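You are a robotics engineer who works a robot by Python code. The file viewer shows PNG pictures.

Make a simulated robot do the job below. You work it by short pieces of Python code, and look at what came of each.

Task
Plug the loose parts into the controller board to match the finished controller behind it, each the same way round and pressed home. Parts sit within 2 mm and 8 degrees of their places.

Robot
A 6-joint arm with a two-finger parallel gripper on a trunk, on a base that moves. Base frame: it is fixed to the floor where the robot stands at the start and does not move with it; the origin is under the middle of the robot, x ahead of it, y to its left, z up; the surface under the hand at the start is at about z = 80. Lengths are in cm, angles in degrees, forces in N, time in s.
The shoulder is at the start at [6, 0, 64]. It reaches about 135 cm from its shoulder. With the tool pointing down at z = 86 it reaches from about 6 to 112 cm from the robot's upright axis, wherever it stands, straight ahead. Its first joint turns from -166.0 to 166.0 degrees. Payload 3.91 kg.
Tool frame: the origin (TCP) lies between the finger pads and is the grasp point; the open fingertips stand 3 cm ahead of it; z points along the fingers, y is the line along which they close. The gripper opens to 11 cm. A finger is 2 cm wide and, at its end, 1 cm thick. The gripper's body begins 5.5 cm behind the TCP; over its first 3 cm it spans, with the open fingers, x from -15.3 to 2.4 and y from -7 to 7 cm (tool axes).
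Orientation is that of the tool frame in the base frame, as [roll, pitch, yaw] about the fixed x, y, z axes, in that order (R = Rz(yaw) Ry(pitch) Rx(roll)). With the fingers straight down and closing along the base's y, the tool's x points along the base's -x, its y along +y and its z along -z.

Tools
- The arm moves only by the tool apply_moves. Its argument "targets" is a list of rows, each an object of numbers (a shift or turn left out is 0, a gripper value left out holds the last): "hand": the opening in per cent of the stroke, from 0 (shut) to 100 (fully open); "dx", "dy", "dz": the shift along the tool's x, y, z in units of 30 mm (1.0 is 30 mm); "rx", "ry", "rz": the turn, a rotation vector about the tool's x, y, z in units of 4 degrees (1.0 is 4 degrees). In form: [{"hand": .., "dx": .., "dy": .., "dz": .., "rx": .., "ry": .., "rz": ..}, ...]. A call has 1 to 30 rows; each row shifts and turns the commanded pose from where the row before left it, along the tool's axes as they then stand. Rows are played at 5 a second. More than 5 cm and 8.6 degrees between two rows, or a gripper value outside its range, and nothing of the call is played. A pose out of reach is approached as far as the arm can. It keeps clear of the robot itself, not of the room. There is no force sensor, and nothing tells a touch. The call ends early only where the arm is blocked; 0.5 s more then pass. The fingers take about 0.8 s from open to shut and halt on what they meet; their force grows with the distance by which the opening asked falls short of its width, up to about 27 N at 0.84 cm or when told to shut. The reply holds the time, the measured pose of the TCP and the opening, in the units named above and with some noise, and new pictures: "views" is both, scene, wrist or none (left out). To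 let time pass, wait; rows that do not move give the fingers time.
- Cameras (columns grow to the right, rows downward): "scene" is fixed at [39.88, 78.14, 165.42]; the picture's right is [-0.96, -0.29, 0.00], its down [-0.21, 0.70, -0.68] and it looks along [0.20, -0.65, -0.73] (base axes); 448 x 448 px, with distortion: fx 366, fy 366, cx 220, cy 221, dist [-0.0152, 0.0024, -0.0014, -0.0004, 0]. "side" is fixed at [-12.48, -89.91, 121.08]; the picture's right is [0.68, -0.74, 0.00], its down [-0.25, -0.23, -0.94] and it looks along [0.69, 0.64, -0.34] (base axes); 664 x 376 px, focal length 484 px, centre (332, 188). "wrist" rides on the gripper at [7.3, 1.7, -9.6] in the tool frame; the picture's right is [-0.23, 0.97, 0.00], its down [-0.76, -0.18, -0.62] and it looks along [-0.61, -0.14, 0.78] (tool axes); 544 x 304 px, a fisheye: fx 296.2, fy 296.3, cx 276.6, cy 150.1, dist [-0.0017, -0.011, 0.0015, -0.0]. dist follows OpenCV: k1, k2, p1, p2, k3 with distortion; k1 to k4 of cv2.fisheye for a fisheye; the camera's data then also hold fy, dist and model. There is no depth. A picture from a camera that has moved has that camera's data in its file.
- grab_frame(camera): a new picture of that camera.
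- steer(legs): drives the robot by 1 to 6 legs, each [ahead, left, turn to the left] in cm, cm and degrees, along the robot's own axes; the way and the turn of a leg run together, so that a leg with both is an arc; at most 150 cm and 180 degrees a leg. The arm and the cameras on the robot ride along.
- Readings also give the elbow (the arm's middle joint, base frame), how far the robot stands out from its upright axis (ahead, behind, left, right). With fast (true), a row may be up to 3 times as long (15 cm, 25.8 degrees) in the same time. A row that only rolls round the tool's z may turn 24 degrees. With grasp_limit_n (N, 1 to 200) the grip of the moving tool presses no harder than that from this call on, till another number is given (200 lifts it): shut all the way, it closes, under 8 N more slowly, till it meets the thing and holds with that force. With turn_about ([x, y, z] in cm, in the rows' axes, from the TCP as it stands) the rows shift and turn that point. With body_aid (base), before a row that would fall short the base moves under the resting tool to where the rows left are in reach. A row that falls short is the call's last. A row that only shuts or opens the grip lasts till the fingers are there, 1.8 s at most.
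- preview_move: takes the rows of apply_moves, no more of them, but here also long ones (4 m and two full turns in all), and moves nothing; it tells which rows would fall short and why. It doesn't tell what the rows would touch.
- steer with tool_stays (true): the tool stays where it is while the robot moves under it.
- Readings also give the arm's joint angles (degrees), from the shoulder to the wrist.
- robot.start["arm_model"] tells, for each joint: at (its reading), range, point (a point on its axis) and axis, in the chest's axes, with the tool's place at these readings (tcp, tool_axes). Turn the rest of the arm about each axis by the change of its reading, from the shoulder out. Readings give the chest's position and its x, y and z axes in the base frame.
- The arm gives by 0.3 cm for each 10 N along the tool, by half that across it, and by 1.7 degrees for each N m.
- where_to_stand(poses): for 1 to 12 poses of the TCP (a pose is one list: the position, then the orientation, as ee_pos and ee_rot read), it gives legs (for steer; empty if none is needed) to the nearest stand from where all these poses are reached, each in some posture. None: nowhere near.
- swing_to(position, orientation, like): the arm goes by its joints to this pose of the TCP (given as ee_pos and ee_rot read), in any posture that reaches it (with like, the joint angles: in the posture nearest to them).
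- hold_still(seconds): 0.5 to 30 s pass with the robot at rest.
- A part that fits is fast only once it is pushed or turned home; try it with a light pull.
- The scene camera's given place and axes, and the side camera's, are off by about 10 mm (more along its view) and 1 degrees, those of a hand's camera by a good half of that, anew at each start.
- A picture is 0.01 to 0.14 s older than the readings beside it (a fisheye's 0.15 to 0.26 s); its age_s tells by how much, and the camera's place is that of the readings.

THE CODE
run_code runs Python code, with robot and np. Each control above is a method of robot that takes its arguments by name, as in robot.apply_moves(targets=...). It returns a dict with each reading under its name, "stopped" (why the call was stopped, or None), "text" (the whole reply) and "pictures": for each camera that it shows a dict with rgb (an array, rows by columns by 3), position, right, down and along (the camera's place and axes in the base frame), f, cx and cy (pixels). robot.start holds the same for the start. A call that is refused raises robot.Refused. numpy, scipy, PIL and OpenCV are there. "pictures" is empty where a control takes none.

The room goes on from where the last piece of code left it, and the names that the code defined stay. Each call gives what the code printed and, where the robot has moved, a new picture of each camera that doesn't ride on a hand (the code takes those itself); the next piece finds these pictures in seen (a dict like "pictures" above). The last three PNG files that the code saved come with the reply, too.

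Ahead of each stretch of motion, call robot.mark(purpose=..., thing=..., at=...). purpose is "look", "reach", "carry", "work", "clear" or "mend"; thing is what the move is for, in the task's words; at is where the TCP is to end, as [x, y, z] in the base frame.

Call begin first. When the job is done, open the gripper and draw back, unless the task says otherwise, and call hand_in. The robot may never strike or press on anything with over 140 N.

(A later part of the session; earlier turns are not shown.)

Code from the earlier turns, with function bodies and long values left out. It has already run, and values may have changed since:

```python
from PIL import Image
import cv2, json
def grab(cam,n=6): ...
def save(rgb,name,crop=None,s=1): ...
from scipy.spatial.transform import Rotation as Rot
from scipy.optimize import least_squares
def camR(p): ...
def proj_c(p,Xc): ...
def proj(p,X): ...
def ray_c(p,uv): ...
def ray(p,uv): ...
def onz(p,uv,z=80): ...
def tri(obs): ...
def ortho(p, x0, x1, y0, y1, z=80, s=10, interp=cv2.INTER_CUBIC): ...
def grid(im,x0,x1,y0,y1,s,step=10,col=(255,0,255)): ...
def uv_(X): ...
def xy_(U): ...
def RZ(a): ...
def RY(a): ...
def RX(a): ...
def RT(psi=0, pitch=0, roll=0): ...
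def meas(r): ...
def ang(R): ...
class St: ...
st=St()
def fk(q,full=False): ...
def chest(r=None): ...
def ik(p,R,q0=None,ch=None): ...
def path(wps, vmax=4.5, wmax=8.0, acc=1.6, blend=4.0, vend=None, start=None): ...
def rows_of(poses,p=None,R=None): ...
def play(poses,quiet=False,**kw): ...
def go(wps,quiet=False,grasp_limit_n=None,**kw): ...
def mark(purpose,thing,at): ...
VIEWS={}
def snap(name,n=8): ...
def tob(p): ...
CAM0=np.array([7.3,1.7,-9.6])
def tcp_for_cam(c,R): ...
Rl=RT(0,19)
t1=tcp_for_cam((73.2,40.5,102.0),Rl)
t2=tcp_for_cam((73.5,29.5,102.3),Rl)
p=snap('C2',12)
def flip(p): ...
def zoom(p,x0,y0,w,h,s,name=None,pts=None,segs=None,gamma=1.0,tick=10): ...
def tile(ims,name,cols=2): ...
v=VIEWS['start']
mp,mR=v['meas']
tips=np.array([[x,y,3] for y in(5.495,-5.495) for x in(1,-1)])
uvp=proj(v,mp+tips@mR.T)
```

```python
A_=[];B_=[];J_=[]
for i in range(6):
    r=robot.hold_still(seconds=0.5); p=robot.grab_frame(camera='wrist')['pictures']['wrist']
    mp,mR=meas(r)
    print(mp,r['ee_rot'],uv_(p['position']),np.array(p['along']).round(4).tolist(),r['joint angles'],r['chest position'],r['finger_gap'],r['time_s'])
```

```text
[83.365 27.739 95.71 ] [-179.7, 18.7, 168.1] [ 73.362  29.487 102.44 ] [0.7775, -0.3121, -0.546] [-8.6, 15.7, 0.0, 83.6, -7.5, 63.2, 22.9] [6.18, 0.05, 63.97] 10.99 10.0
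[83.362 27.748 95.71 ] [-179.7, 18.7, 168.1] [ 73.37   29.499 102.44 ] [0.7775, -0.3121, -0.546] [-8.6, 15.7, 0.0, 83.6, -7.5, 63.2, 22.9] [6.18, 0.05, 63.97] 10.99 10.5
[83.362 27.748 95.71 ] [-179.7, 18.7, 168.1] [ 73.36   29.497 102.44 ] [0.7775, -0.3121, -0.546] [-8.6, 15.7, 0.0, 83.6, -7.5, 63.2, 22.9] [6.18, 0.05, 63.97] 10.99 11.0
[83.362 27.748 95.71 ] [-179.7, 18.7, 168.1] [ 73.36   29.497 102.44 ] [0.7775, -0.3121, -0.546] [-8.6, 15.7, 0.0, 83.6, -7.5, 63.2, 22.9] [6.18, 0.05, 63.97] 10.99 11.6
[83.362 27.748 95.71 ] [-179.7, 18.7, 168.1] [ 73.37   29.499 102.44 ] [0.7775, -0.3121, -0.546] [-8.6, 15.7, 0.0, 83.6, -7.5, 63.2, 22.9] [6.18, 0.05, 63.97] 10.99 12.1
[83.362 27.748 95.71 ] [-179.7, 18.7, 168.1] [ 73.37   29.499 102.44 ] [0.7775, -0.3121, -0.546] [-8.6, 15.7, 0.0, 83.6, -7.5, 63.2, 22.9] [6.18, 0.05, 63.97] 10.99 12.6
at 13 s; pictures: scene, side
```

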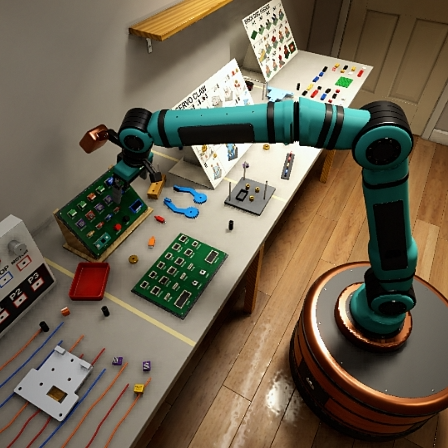

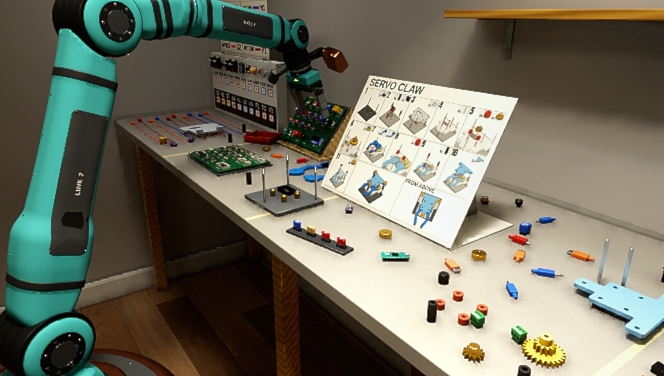

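```python
zoom(VIEWS['A'],125,105,270,190,6,'a.png')
tile([zoom(VIEWS['A'],424,70,120,140,7),zoom(VIEWS['start'],0,130,120,140,7)],'b.png')
zoom(VIEWS['C2'],364,100,180,204,6,'c.png')
```

```text
at 13 s; pictures: a.png, b.png, c.png
```

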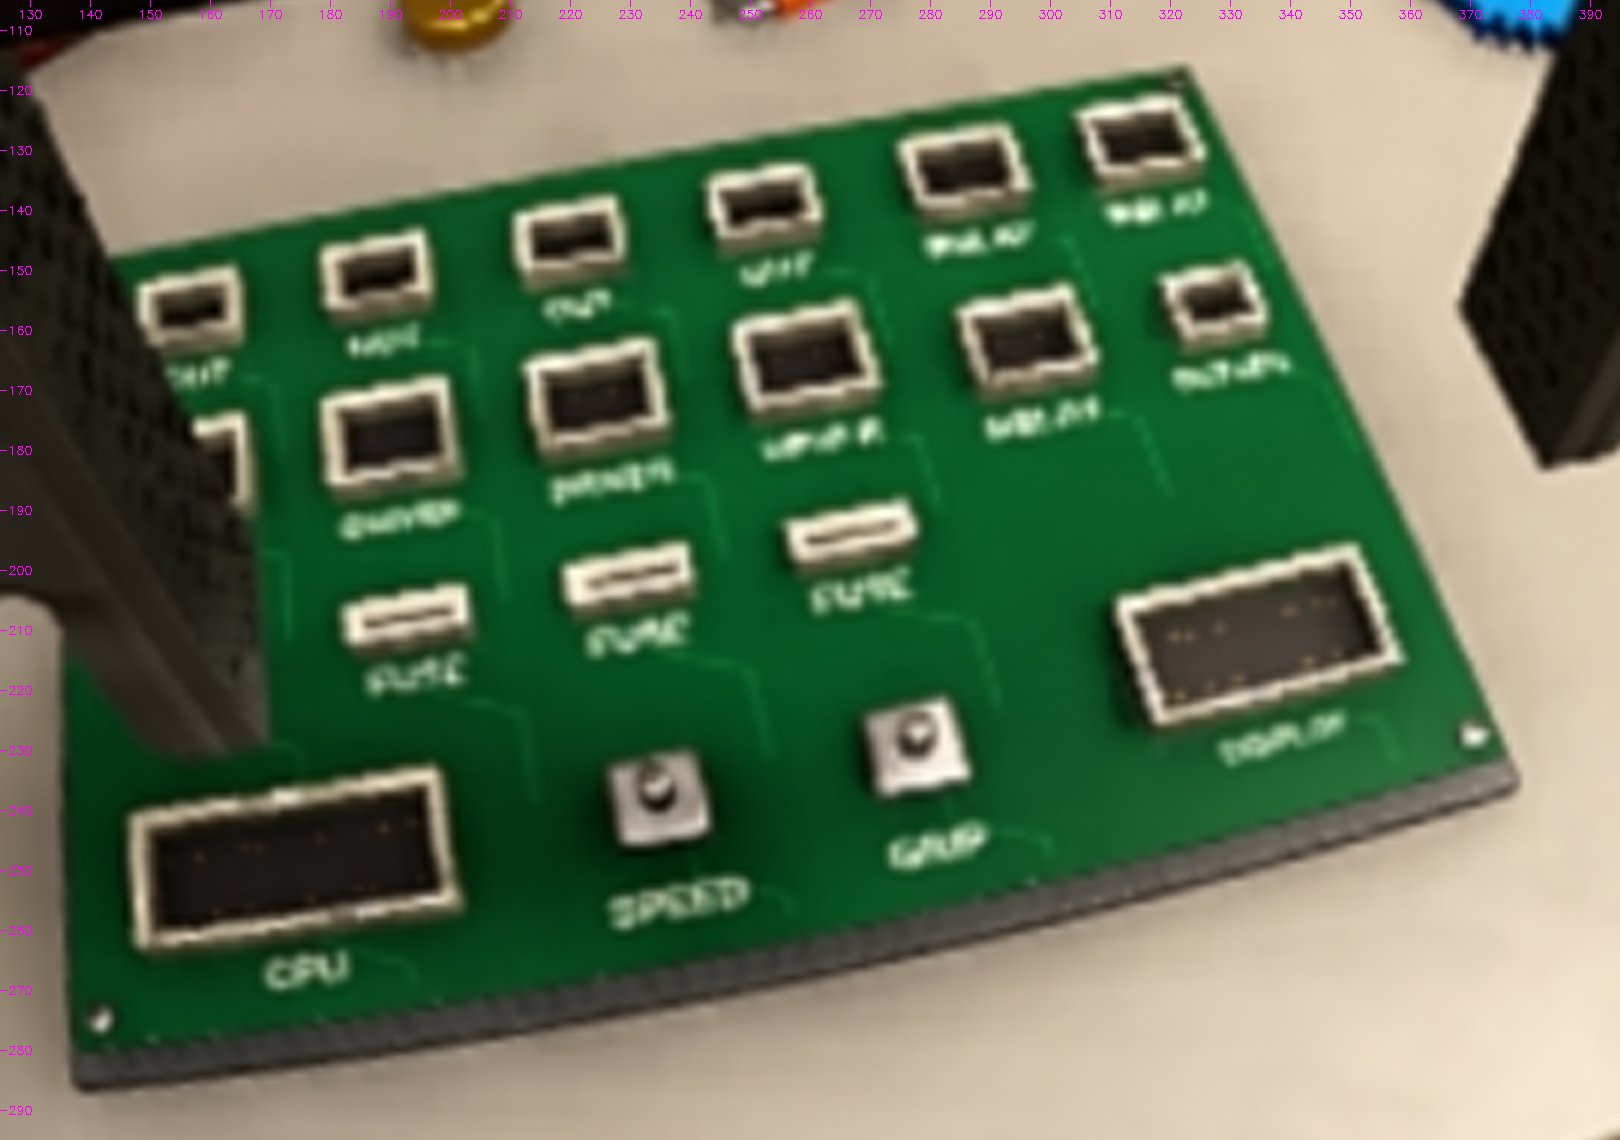

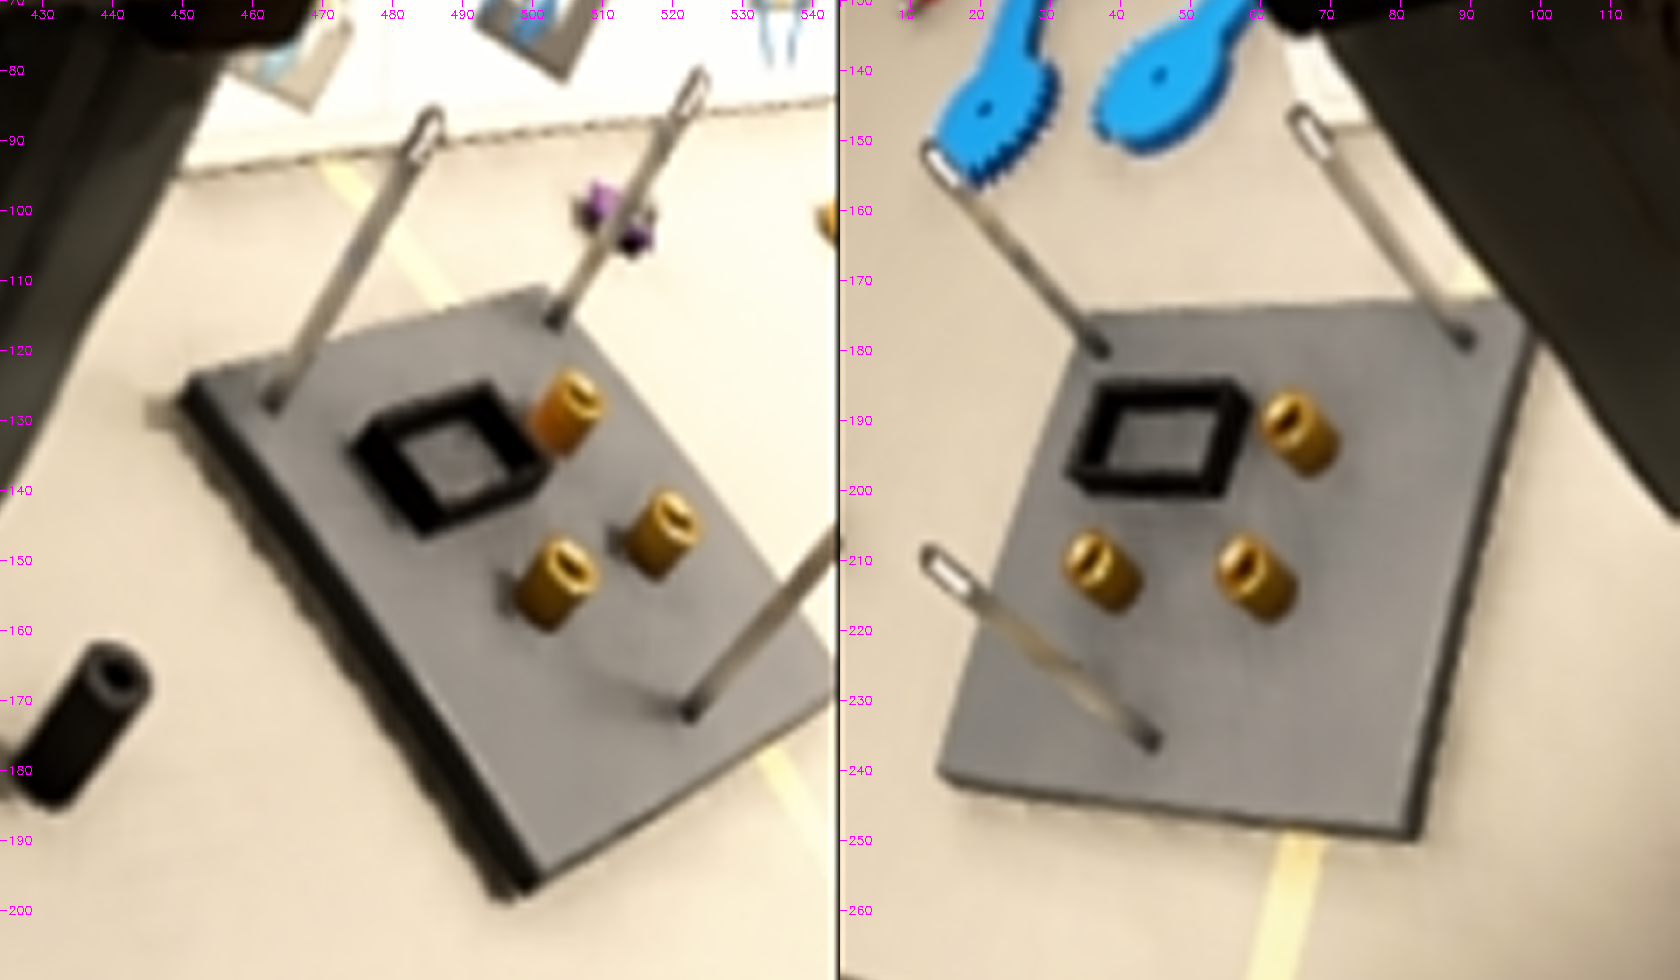

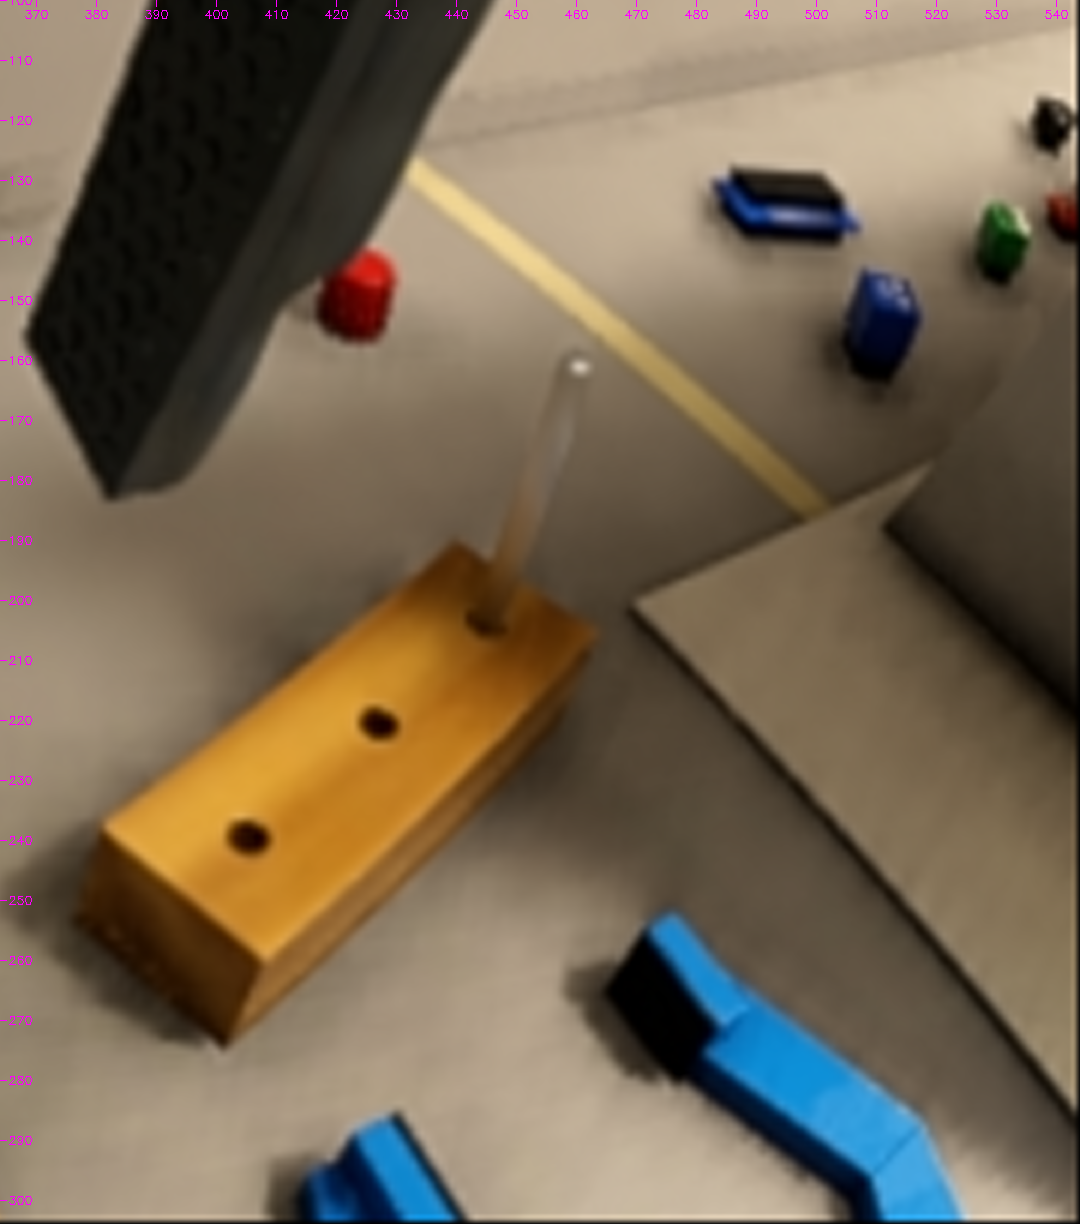

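```python
RC0=np.array([[0.2272,-0.9739,0.0],[0.7617,0.1777,0.6230],[-0.6067,-0.1415,0.7822]]).T
u_,s_,vt_=np.linalg.svd(RC0);RC0=u_@vt_
CAL=np.zeros(6)   # mount shift (tool axes, cm), turn (deg, camera axes)
def toolpose(v):
    R=v['R0']@RC0.T; return v['pos0']-R@CAM0,R
def calview(v,cal=None,pert=None):
    cal=CAL if cal is None else cal
    p,R=toolpose(v)
    if pert is None: pert=v.get('pert')
    if pert is not None: p=p+pert[:3];R=Rot.from_rotvec(np.radians(pert[3:])).as_matrix()@R
    q={k:v[k] for k in('f','fy','cx','cy','dist','model','rgb')}
    q['position']=p+R@(CAM0+cal[:3]);Rc=R@RC0@Rot.from_rotvec(np.radians(cal[3:6])).as_matrix()
    q['right'],q['down'],q['along']=Rc.T;q['tp']=p;q['tR']=R
    return q
def toolview(v=None,cal=None):
    cal=CAL if cal is None else cal; v=v or VIEWS['A']
    q={k:v[k] for k in('f','fy','cx','cy','dist','model','rgb')}
    q['position']=CAM0+cal[:3];q['right'],q['down'],q['along']=(RC0@Rot.from_rotvec(np.radians(cal[3:6])).as_matrix()).T
    return q
def statview(v,d):
    q=dict(v);q['position']=v['position']+d[:3];q['right'],q['down'],q['along']=(camR(v)@Rot.from_rotvec(np.radians(d[3:])).as_matrix()).T;return q
PTS=[]
za=lambda X,Y:(424+X/7,70+Y/7); zs=lambda X,Y:(X/7,130+Y/7)
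for a,b in [((578,397),(447,418)),((674,514),(401,562)),((572,565),(248,555)),((272,403),(261,350)),((555,321),(627,339)),((689,711),(312,742)),((543,878),(98,768)),((196,377),(248,313)),((434,110),(87,147)),((701,72),(456,110))]:
    PTS.append({'A':za(*a),'start':zs(*b)})
PTS.append({'A':(377.3,97.7),'start':(20.7,145.4)})
FING=[((1,5.495,3),(169.7,229.1)),((-1,5.495,3),(167.2,194.0)),((1,-5.495,3),(382.5,183.5)),((-1,-5.495,3),(368.2,155.7))]
def ff(c): return np.r_[((proj(toolview(cal=c),[a for a,b in FING])-[b for a,b in FING])/.4).ravel(),c[:3]/.5,c[3:]/.5]
s=least_squares(ff,np.zeros(6));print(s.x,s.fun);CAL=s.x
def patch(v,X,n,half,res,up=None):
    n=np.asarray(n,float);n=n/np.linalg.norm(n);a=np.cross([0,1,0],n) if up is None else np.asarray(up,float);a=a/np.linalg.norm(a);b=np.cross(a,n)
    g=np.arange(-half,half+res/2,res);G1,G2=np.meshgrid(-g,g,indexing='ij')
    P=X+G1[...,None]*a+G2[...,None]*b;uv=proj(v,P.reshape(-1,3)).astype(np.float32).reshape(len(g),len(g),2)
    return cv2.remap(np.asarray(v['rgb'],np.float32),uv[...,0],uv[...,1],cv2.INTER_CUBIC,borderMode=cv2.BORDER_REPLICATE),a,b
def match(va,vb,X,n,half=0.8,search=0.6,res=0.03):
    A,a,b=patch(va,X,n,half,res);Bm,_,_=patch(vb,X,n,half+search,res)
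    g=lambda I:cv2.GaussianBlur(I.mean(2),(0,0),1.0)
    c=cv2.matchTemplate(g(Bm),g(A),cv2.TM_CCOEFF_NORMED);i,j=np.unravel_index(c.argmax(),c.shape)
    if i in(0,c.shape[0]-1) or j in(0,c.shape[1]-1): return None,0
    di=(c[i-1,j]-c[i+1,j])/2/(c[i-1,j]-2*c[i,j]+c[i+1,j]);dj=(c[i,j-1]-c[i,j+1])/2/(c[i,j-1]-2*c[i,j]+c[i,j+1])
    o=(c.shape[0]-1)/2
    return proj(vb,X-(i+di-o)*res*a+(j+dj-o)*res*b)[0],c.max()
c1,c2=calview(VIEWS['C1']),calview(VIEWS['C2'])
z3=lambda X,Y:((X+.5)/3-.5,(Y+.5)/3-.5)
nref=np.array([-.75,0,.66])
cand=[((551,438),(161,540),nref),((1000,361),(560,462),nref),((580,603),(183,691),nref),((737,574),(302,675),nref),((1033,514),(590,630),nref),((1270,470),(910,577),nref),
((592,535),(173,633),nref),((758,503),(297,612),nref),((1063,446),(603,561),nref),((1299,416),(918,523),nref),((1443,607),(1217,719),(0,0,1)),((1477,565),(1283,663),(0,0,1)),((1349,725),(1022,875),nref),((456,331),(97,440),nref),((1084,604),(601,738),nref),((930,641),(435,763),nref),((761,679),(287,779),nref),((588,711),(162,790),nref)]
for a,b,n in cand:
    X,e=tri([(c1,z3(*a)),(c2,z3(*b))]);ua=proj(c1,X)[0]
    ub,sc_=match(c1,c2,X,n,half=.6,search=.3)
    print(X,e,None if ub is None else ub-z3(*b),round(float(sc_),2))
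    if sc_>.7: PTS.append({'C1':tuple(ua),'C2':tuple(ub)})
for P in PTS[:11]: print(tri([(calview(VIEWS[k]),u) for k,u in P.items()]))
```

```text
[ 0.029  0.549  0.084  0.19  -0.089  0.064] [-0.332  0.19   0.642 -0.251  0.839  1.515 -1.194 -1.505  0.058  1.098  0.169  0.381 -0.177  0.128]
[91.233 43.759 91.82 ] [array([0.4, 1.6]), array([-0.4, -1.5])] [0.241 0.76 ] 0.89
[91.306 32.631 91.817] [array([0.3, 1.2]), array([-0.3, -1.3])] [0.307 1.081] 0.84
[88.748 43.74  88.82 ] [array([0.4, 1.8]), array([-0.4, -1.6])] [0.291 1.154] 0.96
[88.806 40.045 88.784] [array([0.4, 1.7]), array([-0.4, -1.6])] [0.333 1.226] 0.92
[88.831 32.622 88.757] [array([0.4, 1.5]), array([-0.4, -1.7])] [0.096 1.252] 0.95
[88.742 24.996 88.512] [array([0.3, 0.9]), array([-0.3, -1.1])] [-0.177  1.545] 0.89
[88.893 43.077 90.571] [array([0.4, 1.6]), array([-0.3, -1.4])] [-0.563  0.609] 0.48
[88.897 39.353 90.617] [array([0.4, 1.5]), array([-0.3, -1.5])] None 0.0
[88.941 31.922 90.56 ] [array([0.3, 1.4]), array([-0.4, -1.5])] None 0.0
[88.079 25.037 90.642] [array([0.3, 1.2]), array([-0.4, -1.4])] [1.371 1.152] 0.62
[86.592 15.69  81.862] [array([0.3, 0.8]), array([-0.4, -1. ])] [-0.006  1.584] 0.99
[87.751 12.201 81.862] [array([0.3, 0.8]), array([-0.3, -0.9])] [-0.141  1.345] 0.99
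[83.472 23.621 82.494] [array([0.5, 1.2]), array([-0.5, -1.5])] [2.415 0.908] 0.92
[92.996 45.69  94.219] [array([0.4, 1.5]), array([-0.4, -1.3])] [1.141 0.845] 0.35
[85.901 32.605 88.281] [array([0.4, 1.4]), array([-0.4, -1.6])] [0.434 1.655] 0.6
[85.916 36.342 88.278] [array([0.5, 1.7]), array([-0.4, -1.8])] [0.394 1.277] 0.37
[85.912 40.076 88.273] [array([0.4, 1.4]), array([-0.3, -1.4])] [-1.14  -3.105] 0.52
[85.878 43.784 88.29 ] [array([0.4, 1.7]), array([-0.3, -1.5])] [0.731 1.864] 0.65
(array([60.156, -1.945, 82.058]), [array([0.3, 1.2]), array([-0. , -1.3])])
(array([56.603, -2.138, 82.142]), [array([0.4, 1.5]), array([ 0. , -1.5])])
(array([56.329,  2.589, 82.144]), [array([0.3, 1.2]), array([ 0. , -1.1])])
(array([62.532,  6.35 , 80.873]), [array([0.4, 1.6]), array([-0. , -1.3])])
(array([63.092, -5.295, 80.922]), [array([0.3, 1.3]), array([-0. , -1.4])])
(array([52.818,  0.02 , 80.864]), [array([0.5, 1.6]), array([ 0.1, -1.6])])
(array([51.237,  7.057, 80.572]), [array([0.3, 0.9]), array([ 0.1, -0.8])])
(array([63.722,  7.664, 80.672]), [array([0.3, 1.5]), array([-0. , -1.2])])
(array([62.588,  6.456, 88.631]), [array([0.4, 1.9]), array([-0.1, -1.6])])
(array([63.137, -5.107, 88.674]), [array([0.2, 1.4]), array([-0.1, -1.5])])
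(array([70.969, 16.916, 80.383]), [array([0.3, 1.7]), array([-0.1, -1.2])])
at 13 s; pictures: none, as the robot has not moved
```

```python
def bundle(sp=0.03,sr=0.04,verbose=True,fsig=0.5):
    global CAL
    names=sorted({k for P in PTS for k in P if k in VIEWS})
    def views(x): return {k:calview(VIEWS[k],x[:6],x[9+6*i:15+6*i]) for i,k in enumerate(names)}
    def f(x):
        V=views(x);r=[]
        for P in PTS:
            ob=[(V[k],u) for k,u in P.items() if k in V]
            A=np.zeros((3,3));b=np.zeros(3)
            for v,u in ob:
                d=ray(v,u)[0];M=np.eye(3)-np.outer(d,d);A+=M;b+=M@v['position']
            X=np.linalg.solve(A,b)
            for v,u in ob: r.append((proj(v,X)[0]-u)/.35)
        F=np.array([a for a,b in FING],float);F[:,0]*=1+x[6];F[:,2]+=x[7];F[:,1]+=np.sign(F[:,1])*x[8]
        r.append(((proj(toolview(cal=x[:6]),F)-[b for a,b in FING])/fsig).ravel())
        r+= [x[:3]/.5,x[3:6]/.6,x[6:9]/[.04,.05,.02],(x[9:].reshape(-1,6)/[sp,sp,sp,sr,sr,sr]).ravel()]
        return np.concatenate(r)
    s=least_squares(f,np.r_[CAL,np.zeros(3+6*len(names))],loss='soft_l1',f_scale=1.5)
    CAL=s.x[:6]
    for i,k in enumerate(names): VIEWS[k]['pert']=s.x[9+6*i:15+6*i]
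    if verbose:
        print('cal',s.x[:9],'rms',np.sqrt(np.mean(s.fun**2)));print('sd',np.sqrt(np.diag(np.linalg.inv(s.jac.T@s.jac)))[:9])
        for i,k in enumerate(names): print(k,s.x[9+6*i:15+6*i])
    return s
s=bundle()
print(s.fun[-(9+24+8):-(9+24)]*.5)
for P in PTS: print(tri([(calview(VIEWS[k]),u) for k,u in P.items()]))
```

```text
cal [ 0.062  0.509  0.1    0.312 -0.203  0.422 -0.019 -0.001  0.001] rms 0.5178389396149637
sd [0.111 0.044 0.098 0.478 0.143 0.056 0.02  0.05  0.02 ]
A [-0.002 -0.    -0.004  0.002  0.003 -0.003]
C1 [-0.069 -0.002 -0.026  0.003  0.016 -0.013]
C2 [ 0.069  0.002  0.026  0.005 -0.017 -0.   ]
start [ 0.002  0.     0.004  0.007 -0.004 -0.002]
[-0.078  0.273  0.237  0.85   0.181 -0.329 -0.507 -0.874]
(array([60.188, -1.812, 82.066]), [array([-0. , -0.1]), array([0. , 0.1])])
(array([56.636, -1.964, 82.133]), [array([0. , 0.1]), array([ 0. , -0.2])])
(array([56.374,  2.77 , 82.171]), [array([-0.1, -0.2]), array([-0. ,  0.2])])
(array([62.585,  6.468, 80.947]), [array([0. , 0.1]), array([-0. , -0.1])])
(array([63.115, -5.187, 80.917]), [array([0., 0.]), array([-0., -0.])])
(array([52.863,  0.249, 80.859]), [array([0.1, 0.4]), array([ 0. , -0.4])])
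(array([51.302,  7.308, 80.626]), [array([-0.1, -0.4]), array([-0. ,  0.3])])
(array([63.778,  7.77 , 80.759]), [array([-0., -0.]), array([0., 0.])])
(array([62.624,  6.506, 88.699]), [array([0. , 0.2]), array([-0. , -0.1])])
(array([63.139, -5.065, 88.675]), [array([-0. , -0.1]), array([0. , 0.1])])
(array([71.052, 16.952, 80.543]), [array([0. , 0.1]), array([-0. , -0.1])])
(array([91.279, 43.755, 91.787]), [array([-0., -0.]), array([0., 0.])])
(array([91.253, 32.6  , 91.767]), [array([-0. , -0.1]), array([0. , 0.1])])
(array([88.749, 43.752, 88.78 ]), [array([0. , 0.1]), array([-0. , -0.1])])
(array([88.788, 40.045, 88.735]), [array([0. , 0.1]), array([-0. , -0.1])])
(array([88.749, 32.63 , 88.713]), [array([0., 0.]), array([-0., -0.])])
(array([88.59 , 25.075, 88.486]), [array([-0. , -0.1]), array([0. , 0.1])])
(array([86.432, 15.855, 81.796]), [array([0. , 0.1]), array([-0. , -0.1])])
(array([87.562, 12.428, 81.817]), [array([0., 0.]), array([-0., -0.])])
(array([83.534, 23.409, 82.069]), [array([0.1, 0.3]), array([-0.1, -0.3])])
at 13 s; pictures: none, as the robot has not moved
```

```python
def rect(v,R,t,a0,a1,b0,b1,z=0,s=50,step=1,gamma=1.0,name=None):
    # plane z of the frame (R,t); up = +a, left = +b
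    H=int(round((a1-a0)*s));W=int(round((b1-b0)*s))
    A,Bq=np.meshgrid(a1-np.arange(H)/s,b1-np.arange(W)/s,indexing='ij')
    P=np.stack([A.ravel(),Bq.ravel(),np.full(A.size,z)],1)@R.T+t
    uv=proj(v,P).astype(np.float32)
    im=cv2.remap(np.asarray(v['rgb'],np.float32),uv[:,0].reshape(H,W),uv[:,1].reshape(H,W),cv2.INTER_CUBIC)
    im=(255*(np.clip(im,0,255)/255)**gamma).astype(np.uint8)
    if step:
        for a in np.arange(np.ceil(a0/step)*step,a1,step):
            r=int(round((a1-a)*s));cv2.putText(im,'%g'%a,(2,r+4),0,.4,(255,0,255),1)
            for b in np.arange(np.ceil(b0/step)*step,b1,step): cv2.drawMarker(im,(int(round((b1-b)*s)),r),(255,0,255),cv2.MARKER_CROSS,3,1)
        for b in np.arange(np.ceil(b0/step)*step,b1,step): cv2.putText(im,'%g'%b,(int((b1-b)*s)-6,12),0,.4,(255,0,255),1)
    if name: Image.fromarray(im).save(name)
    return im
RREF=RY(-50);TREF=np.array([88.76,34.9,88.74])-RREF@[0.3,0,0]
c1,c2,va=[calview(VIEWS[k]) for k in('C1','C2','A')]
rect(c1,RREF,TREF,-9,9,-12.5,12.5,s=60,name='a.png',gamma=.8)
rect(c2,RREF,TREF,-9,9,-12.5,12.5,s=60,name='b.png',gamma=.8)
print(onz(va,[(125+76/6,105+1052/6),(125+1510/6,105+757/6),(125+1188/6,105+66/6)],80.8))
rect(va,np.eye(3),np.array([60.3,38.5,80.8]),-9,9,-12.5,12.5,s=60,name='c.png',gamma=.8);
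```

```text
[[52.965 49.532 80.8  ]
 [52.763 26.393 80.8  ]
 [68.942 26.264 80.8  ]]
at 13 s; pictures: a.png, b.png, c.png
```

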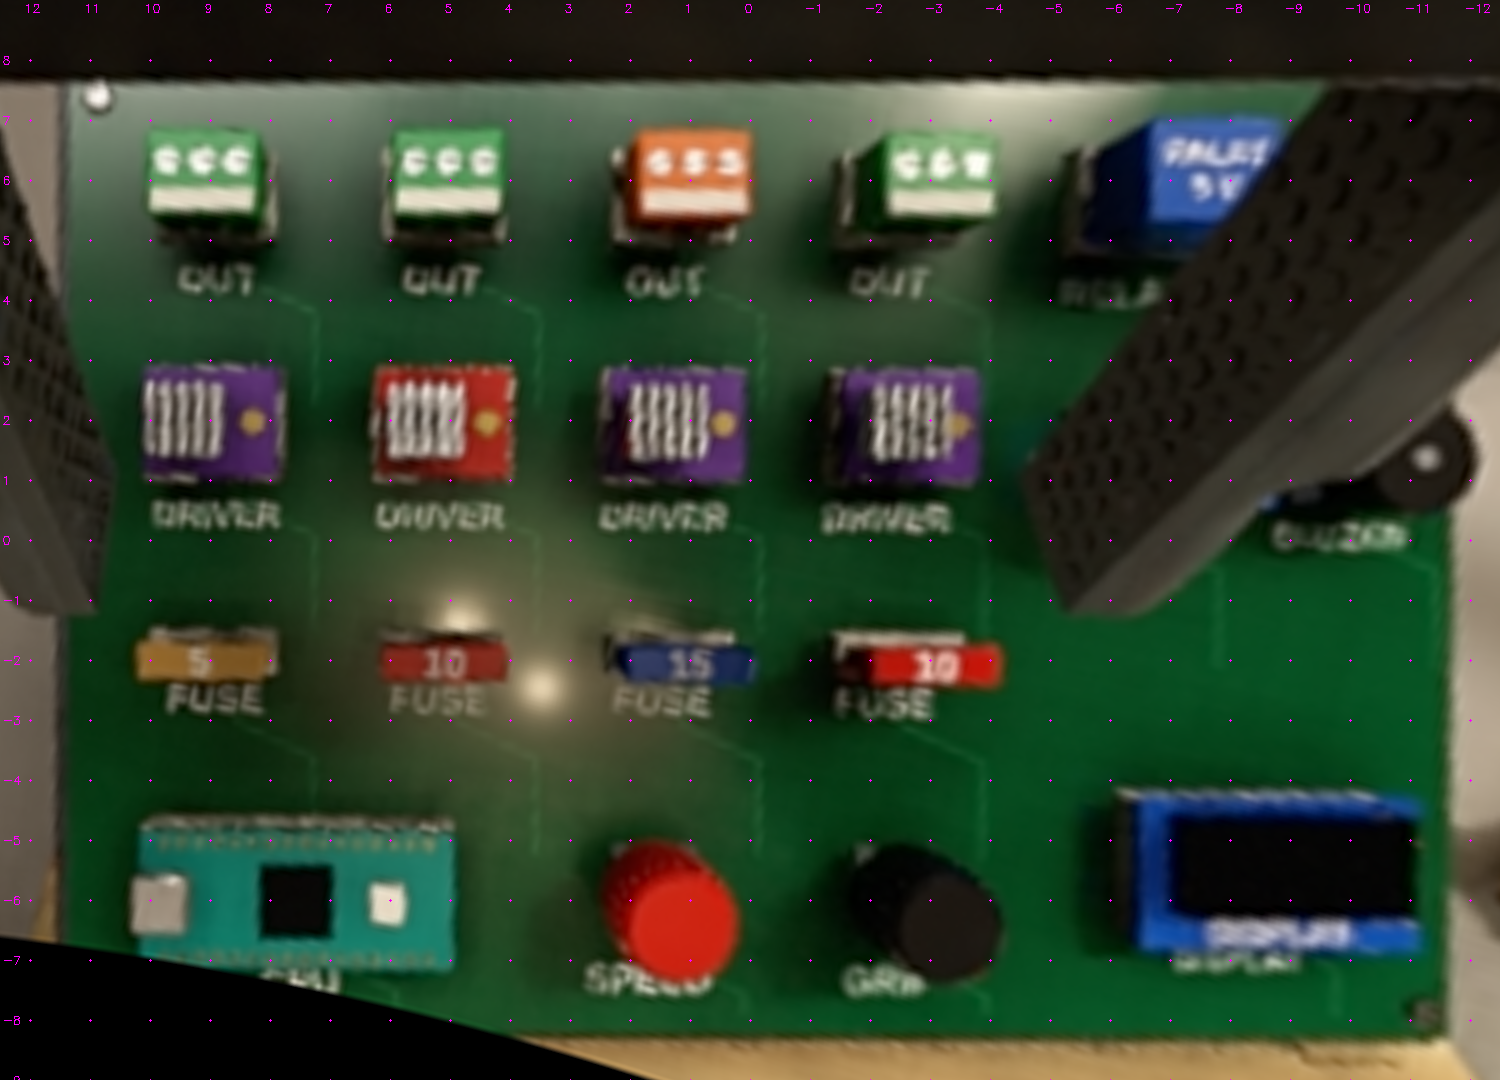

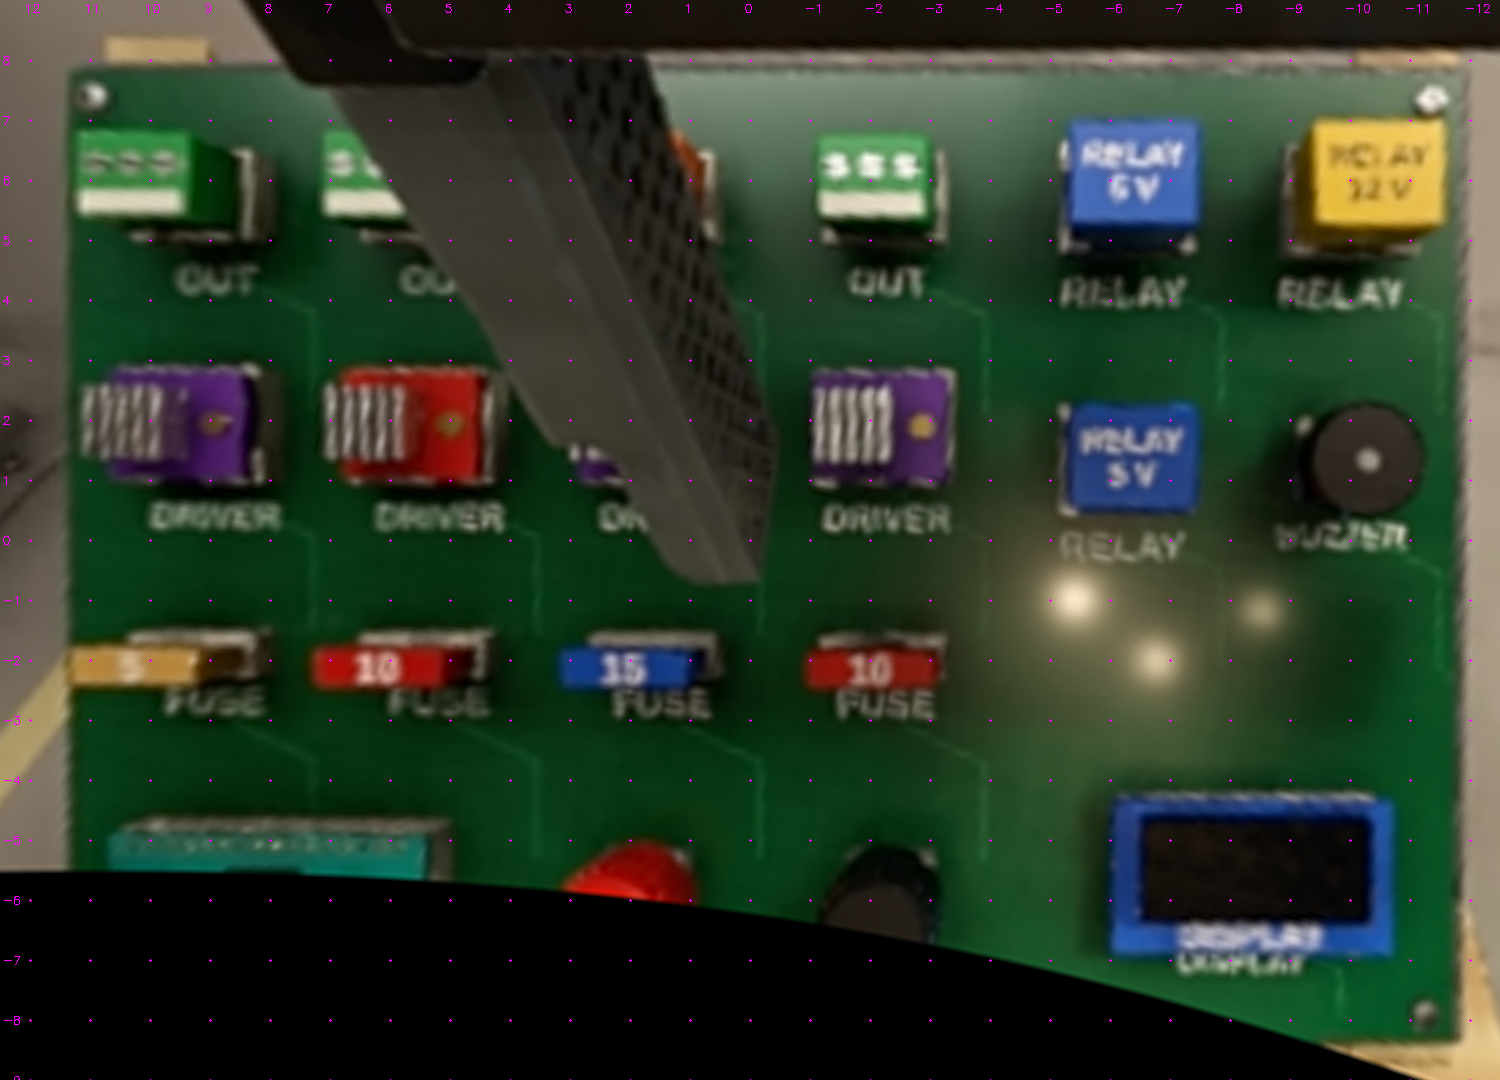

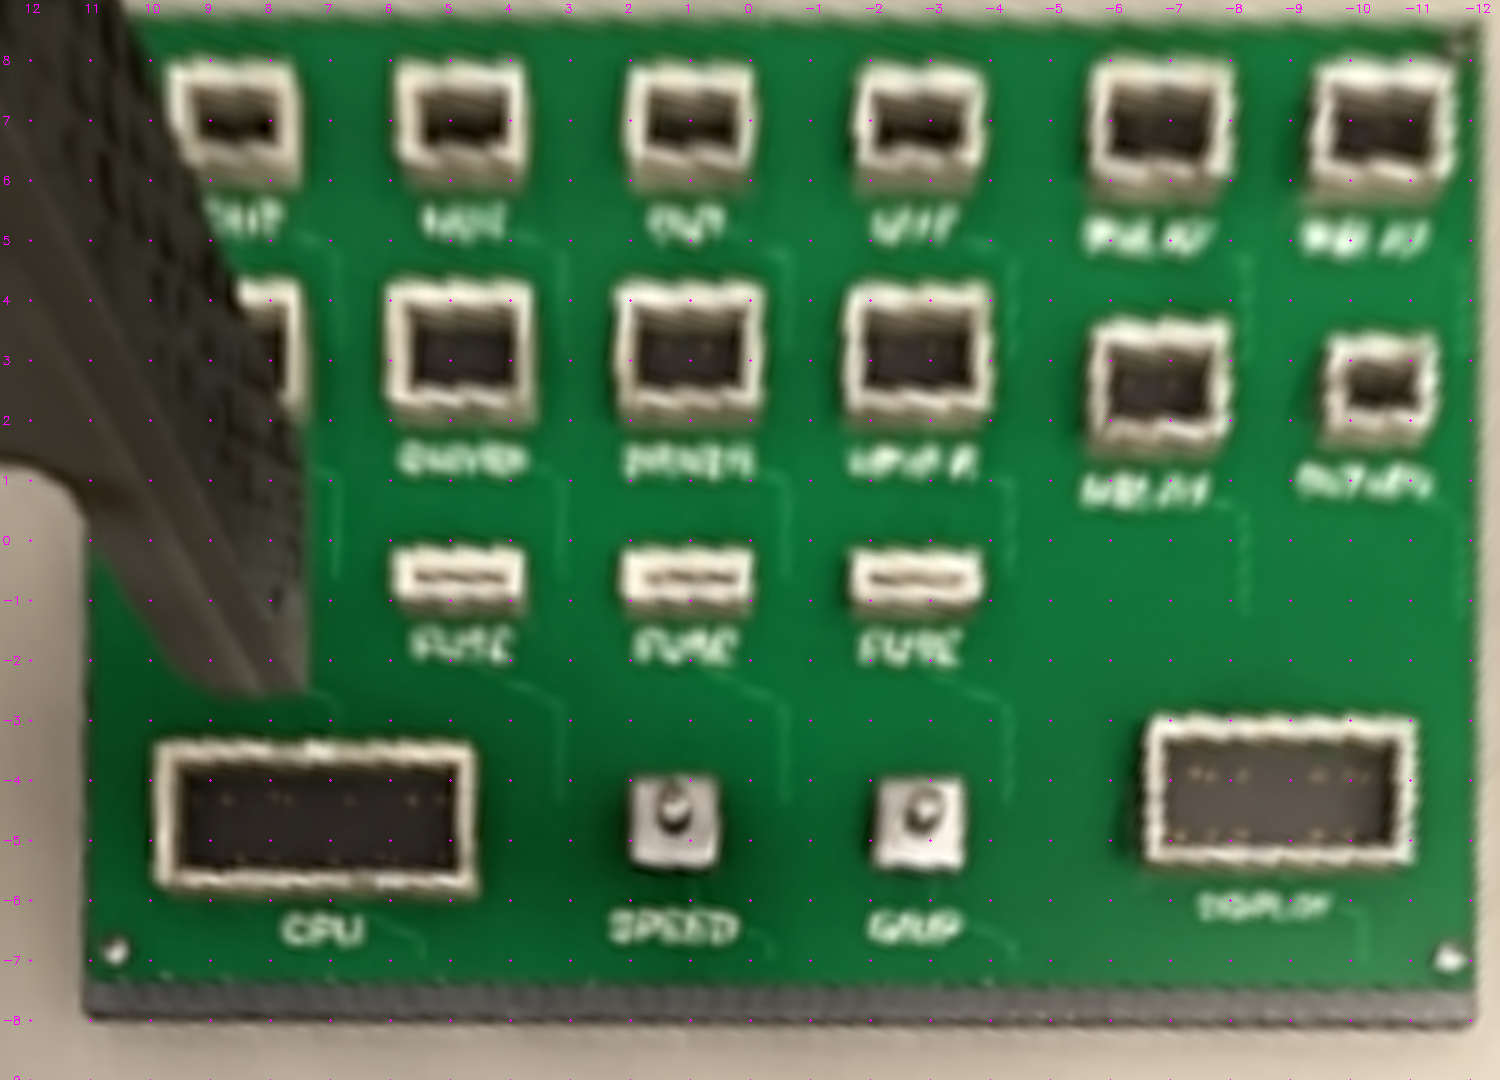

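```python
SS=3
_v=VIEWS['A']
_gx=(np.arange(544*SS)+.5)/SS-.5;_gy=(np.arange(304*SS)+.5)/SS-.5
_X,_Y=np.meshgrid(_gx,_gy)
RAYS=ray_c(_v,np.stack([_X.ravel(),_Y.ravel()],1)).reshape(304*SS,544*SS,3).astype(np.float32)
def box(m,x,y,z0,z1,cx=0,cy=0): return ('b',m,np.array([cx-x/2,cy-y/2,z0]),np.array([cx+x/2,cy+y/2,z1]))
def cyl(m,d,z0,z1,cx=0,cy=0): return ('c',m,np.array([cx-d/2,cy-d/2,z0]),np.array([cx+d/2,cy+d/2,z1]))
def corners(lo,hi): return np.array([[x,y,z] for x in(lo[0],hi[0]) for y in(lo[1],hi[1]) for z in(lo[2],hi[2])])
def render(v,roi,objs,ids):
    x0,y0,x1,y1=roi;Dc=RAYS[y0*SS:y1*SS,x0*SS:x1*SS];H,W=Dc.shape[:2]
    T=np.full((H,W),1e9,np.float32);I=np.zeros((H,W),np.int32);Rc=camR(v)
    for R,t,prims,tag in objs:
        o=R.T@(v['position']-t);M=(R.T@Rc).astype(np.float32)
        for k,m,lo,hi in prims:
            q=proj(v,corners(lo,hi)@R.T+t);mg=2+0.03*np.ptp(q,axis=0).max()
            a0=int(max(0,(q[:,0].min()-mg-x0)*SS));a1=int(min(W,(q[:,0].max()+mg-x0)*SS));b0=int(max(0,(q[:,1].min()-mg-y0)*SS));b1=int(min(H,(q[:,1].max()+mg-y0)*SS))
            if a1<=a0 or b1<=b0: continue
            d=Dc[b0:b1,a0:a1]@M.T;d=np.where(np.abs(d)<1e-7,1e-7,d)
            t0=(lo-o).astype(np.float32)/d;t1=(hi-o).astype(np.float32)/d;tn=np.minimum(t0,t1);tf=np.maximum(t0,t1)
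            if k=='b':
                ax=tn.argmax(2);te=tn.max(2);hit=(te<tf.min(2))&(te>0)
                face=ax*2+(np.take_along_axis(d,ax[...,None],2)[...,0]<0)
            else:
                c=(lo+hi)/2;r=(hi[0]-lo[0])/2;ox,oy=o[0]-c[0],o[1]-c[1]
                A=d[...,0]**2+d[...,1]**2;Bq=ox*d[...,0]+oy*d[...,1];disc=Bq*Bq-A*(ox*ox+oy*oy-r*r);sq=np.sqrt(np.maximum(disc,0))
                ta=(-Bq-sq)/A;tb=(-Bq+sq)/A;te=np.maximum(ta,tn[...,2]);hit=(disc>0)&(te<np.minimum(tb,tf[...,2]))&(te>0)
                face=np.where(ta>tn[...,2],0,5)
            Tv=T[b0:b1,a0:a1];Iv=I[b0:b1,a0:a1];hit&=te<Tv
            if not hit.any(): continue
            lut=np.array([ids.setdefault((tag,m,f if m[-1]!='*' else 0),len(ids)+1) for f in range(6)])
            Tv[hit]=te[hit];Iv[hit]=lut[face[hit]]
    return I
PSF=0.75
def down(A):
    H,W=A.shape[:2];A=cv2.resize(A.astype(np.float32),(W//SS,H//SS),interpolation=cv2.INTER_AREA)
    return cv2.GaussianBlur(A,(0,0),PSF,borderType=cv2.BORDER_REPLICATE).reshape(H//SS,W//SS,-1)
def roi_of(v,objs,mg=5):
    q=np.vstack([proj(v,corners(lo,hi)@R.T+t) for R,t,prims,tag in objs for k,m,lo,hi in prims])
    return (int(max(0,q[:,0].min()-mg)),int(max(0,q[:,1].min()-mg)),int(min(544,q[:,0].max()+mg+1)),int(min(304,q[:,1].max()+mg+1)))
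def fit(items,x0,step,prior=None,iters=8,show=None,zs=8,gam=0.8,rob=18.):
    # items: (function x -> (view, objs), roi); face colours are solved linearly
    x=np.array(x0,float);step=np.broadcast_to(np.array(step,float),x.shape);xp=x.copy()
    prior=np.full(len(x),1e3) if prior is None else np.broadcast_to(np.array(prior,float),x.shape)
    Wt=[None]*len(items);out=[]
    for it in range(iters+1):
        Hs=np.diag(1/prior**2);g=(xp-x)/prior**2;cost=0;npx=0;out=[]
        for n,(fn,roi) in enumerate(items):
            ids={};v,objs=fn(x);I=render(v,roi,objs,ids)
            Y=255*(np.clip(v['rgb'][roi[1]:roi[3],roi[0]:roi[2]],0,255)/255)**gam;h,w=Y.shape[:2];Y=Y.reshape(-1,3)
            us=np.unique(I);C=np.stack([down(I==u)[...,0].ravel() for u in us],1)
            gy,gx=np.mgrid[-1:1:h*1j,-1:1:w*1j];gx=gx.ravel();gy=gy.ravel()
            big=[k for k in range(len(us)) if C[:,k].sum()>150]
            ex=[C[:,k]*q for k in big for q in(gx,gy)]
            Cx=np.c_[C,np.array(ex).T] if ex else C
            wm=np.ones(h*w)
            mk=[k for k,u in enumerate(us) if any(val==u and key[1].startswith('mask') for key,val in ids.items())]
            if mk: wm=(C[:,mk].sum(1)<.05).astype(float)
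            wt=wm.copy()
            for _ in range(3):
                G=Cx.T@(Cx*wt[:,None])+1e-2*np.eye(Cx.shape[1]);pm=np.zeros((Cx.shape[1],3));pm[:len(us)]=Y.mean(0)
                col=np.linalg.solve(G,Cx.T@(Y*wt[:,None])+1e-2*pm);r=Y-Cx@col
                e=np.sqrt((r**2).mean(1));wt=wm/(1+(e/(rob*(2.5 if it<2 else 1)))**2)
            cost+=(wt*e**2).sum();npx+=wt.sum();out.append((v,roi,objs,Y.reshape(h,w,3),(Cx@col).reshape(h,w,3),I))
            if it==iters: continue
            # local colour of each face, carried a little beyond its outline
            lut=np.tile(Y.mean(0),(400,1));lut[us]=np.clip(col[:len(us)],-20,275);lx=np.zeros((400,3));ly=np.zeros((400,3))
            for j,k in enumerate(big): lx[us[k]]=col[len(us)+2*j];ly[us[k]]=col[len(us)+2*j+1]
            GY,GX=np.mgrid[-1:1:h*SS*1j,-1:1:w*SS*1j]
            def img(xx):
                vv,oo=fn(xx);J=render(vv,roi,oo,ids);return down(lut[J]+lx[J]*GX[...,None]+ly[J]*GY[...,None]).reshape(-1,3)
            Js=[]
            for j in range(len(x)):
                d=np.zeros(len(x));d[j]=step[j];Jj=(img(x+d)-img(x-d))/(2*step[j])
                Js.append(Jj-Cx@np.linalg.solve(G,Cx.T@(Jj*wt[:,None])))
            Js=np.array(Js);sig2=40.**2
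            Hs=Hs+np.einsum('ipc,jpc,p->ij',Js,Js,wt)/sig2;g=g+np.einsum('ipc,pc,p->i',Js,r,wt)/sig2
        if it==iters: break
        dx=np.linalg.solve(Hs,g);sd=np.sqrt(np.diag(np.linalg.inv(Hs)));x=x+np.clip(dx*1.2,-5*step,5*step)
    fit.out=out;fit.rms=np.sqrt(cost/npx);fit.sd=sd if iters else None
    if show: tile(sum([panel(o,zs) for o in out],[]),show,cols=2 if len(out)<3 else 4)
    return x
def panel(o,zs=8,gm=.75):
    v,roi,objs,Y,M,I=o;h,w=Y.shape[:2]
    a=cv2.resize(Y.astype(np.float32),(w*zs,h*zs),interpolation=cv2.INTER_CUBIC);a=255*(np.clip(a,0,255)/255)**gm
    J=cv2.resize(I.astype(np.float32),(w*zs,h*zs),interpolation=cv2.INTER_NEAREST)
    E=(J!=np.roll(J,1,0))|(J!=np.roll(J,1,1));b=a.copy();b[E]=.35*b[E]+.65*np.array([255,0,255])
    return [a,b]
def fingers(v,gap):
    g=gap/2;pr=[]
    for s_,n in((1,'L'),(-1,'R')):
        pr+=[box('f'+n,1.97,.45,-5.5,3,0,s_*(g+.225)),box('maskf*',2.1,.65,-5.5,2.95,0,s_*(g+.75)),box('maskf*',2.3,1.4,-5.5,1.1,0,s_*(g+1.15))]
    pr.append(box('maskb*',3.6,14,-8,-5.3))
    return (v['tR'],v['tp'],pr,'hand')
def socket(x,y,h=.5,w=.22,fl=.06):
    return [box('w',w,y,0,h,(x-w)/2,0),box('w',w,y,0,h,-(x-w)/2,0),box('w',x-2*w,w,0,h,0,(y-w)/2),box('w',x-2*w,w,0,h,0,-(y-w)/2),box('fl',x-2*w,y-2*w,0,fl)]
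TREF=TREF+RREF@[-.25,-.22,0]
import time
t0=time.time()
def relay_m(x): return [box('body',x[2],x[3],x[5],x[4])]
def mk(v,ab,f,so):
    def fn(x): return v,[(RREF,TREF+RREF@[ab[0]+x[0],ab[1]+x[1],0],f(x),'p'),(RREF,TREF+RREF@[ab[0]+x[0],ab[1]+x[1],0],so,'s'),fingers(v,10.99)]
    return fn
x0=[0,0,1.55,1.9,2.1,.55]
its=[]
for v,ab in[(c1,(5.95,-6.0)),(c2,(5.95,-6.0)),(c2,(5.95,-9.63))]:
    fn=mk(v,ab,relay_m,socket(1.75,2.1));its.append((fn,roi_of(v,fn(x0)[1][:2],4)))
x=fit(its,x0,.03,prior=.3,show='a.png');print(x,fit.sd,fit.rms,time.time()-t0)
```

```text
[-0.171 -0.     1.518  1.909  2.31   0.821] [0.006 0.006 0.006 0.008 0.019 0.085] 11.243584851543666 7.218050003051758
at 13 s; pictures: a.png
```

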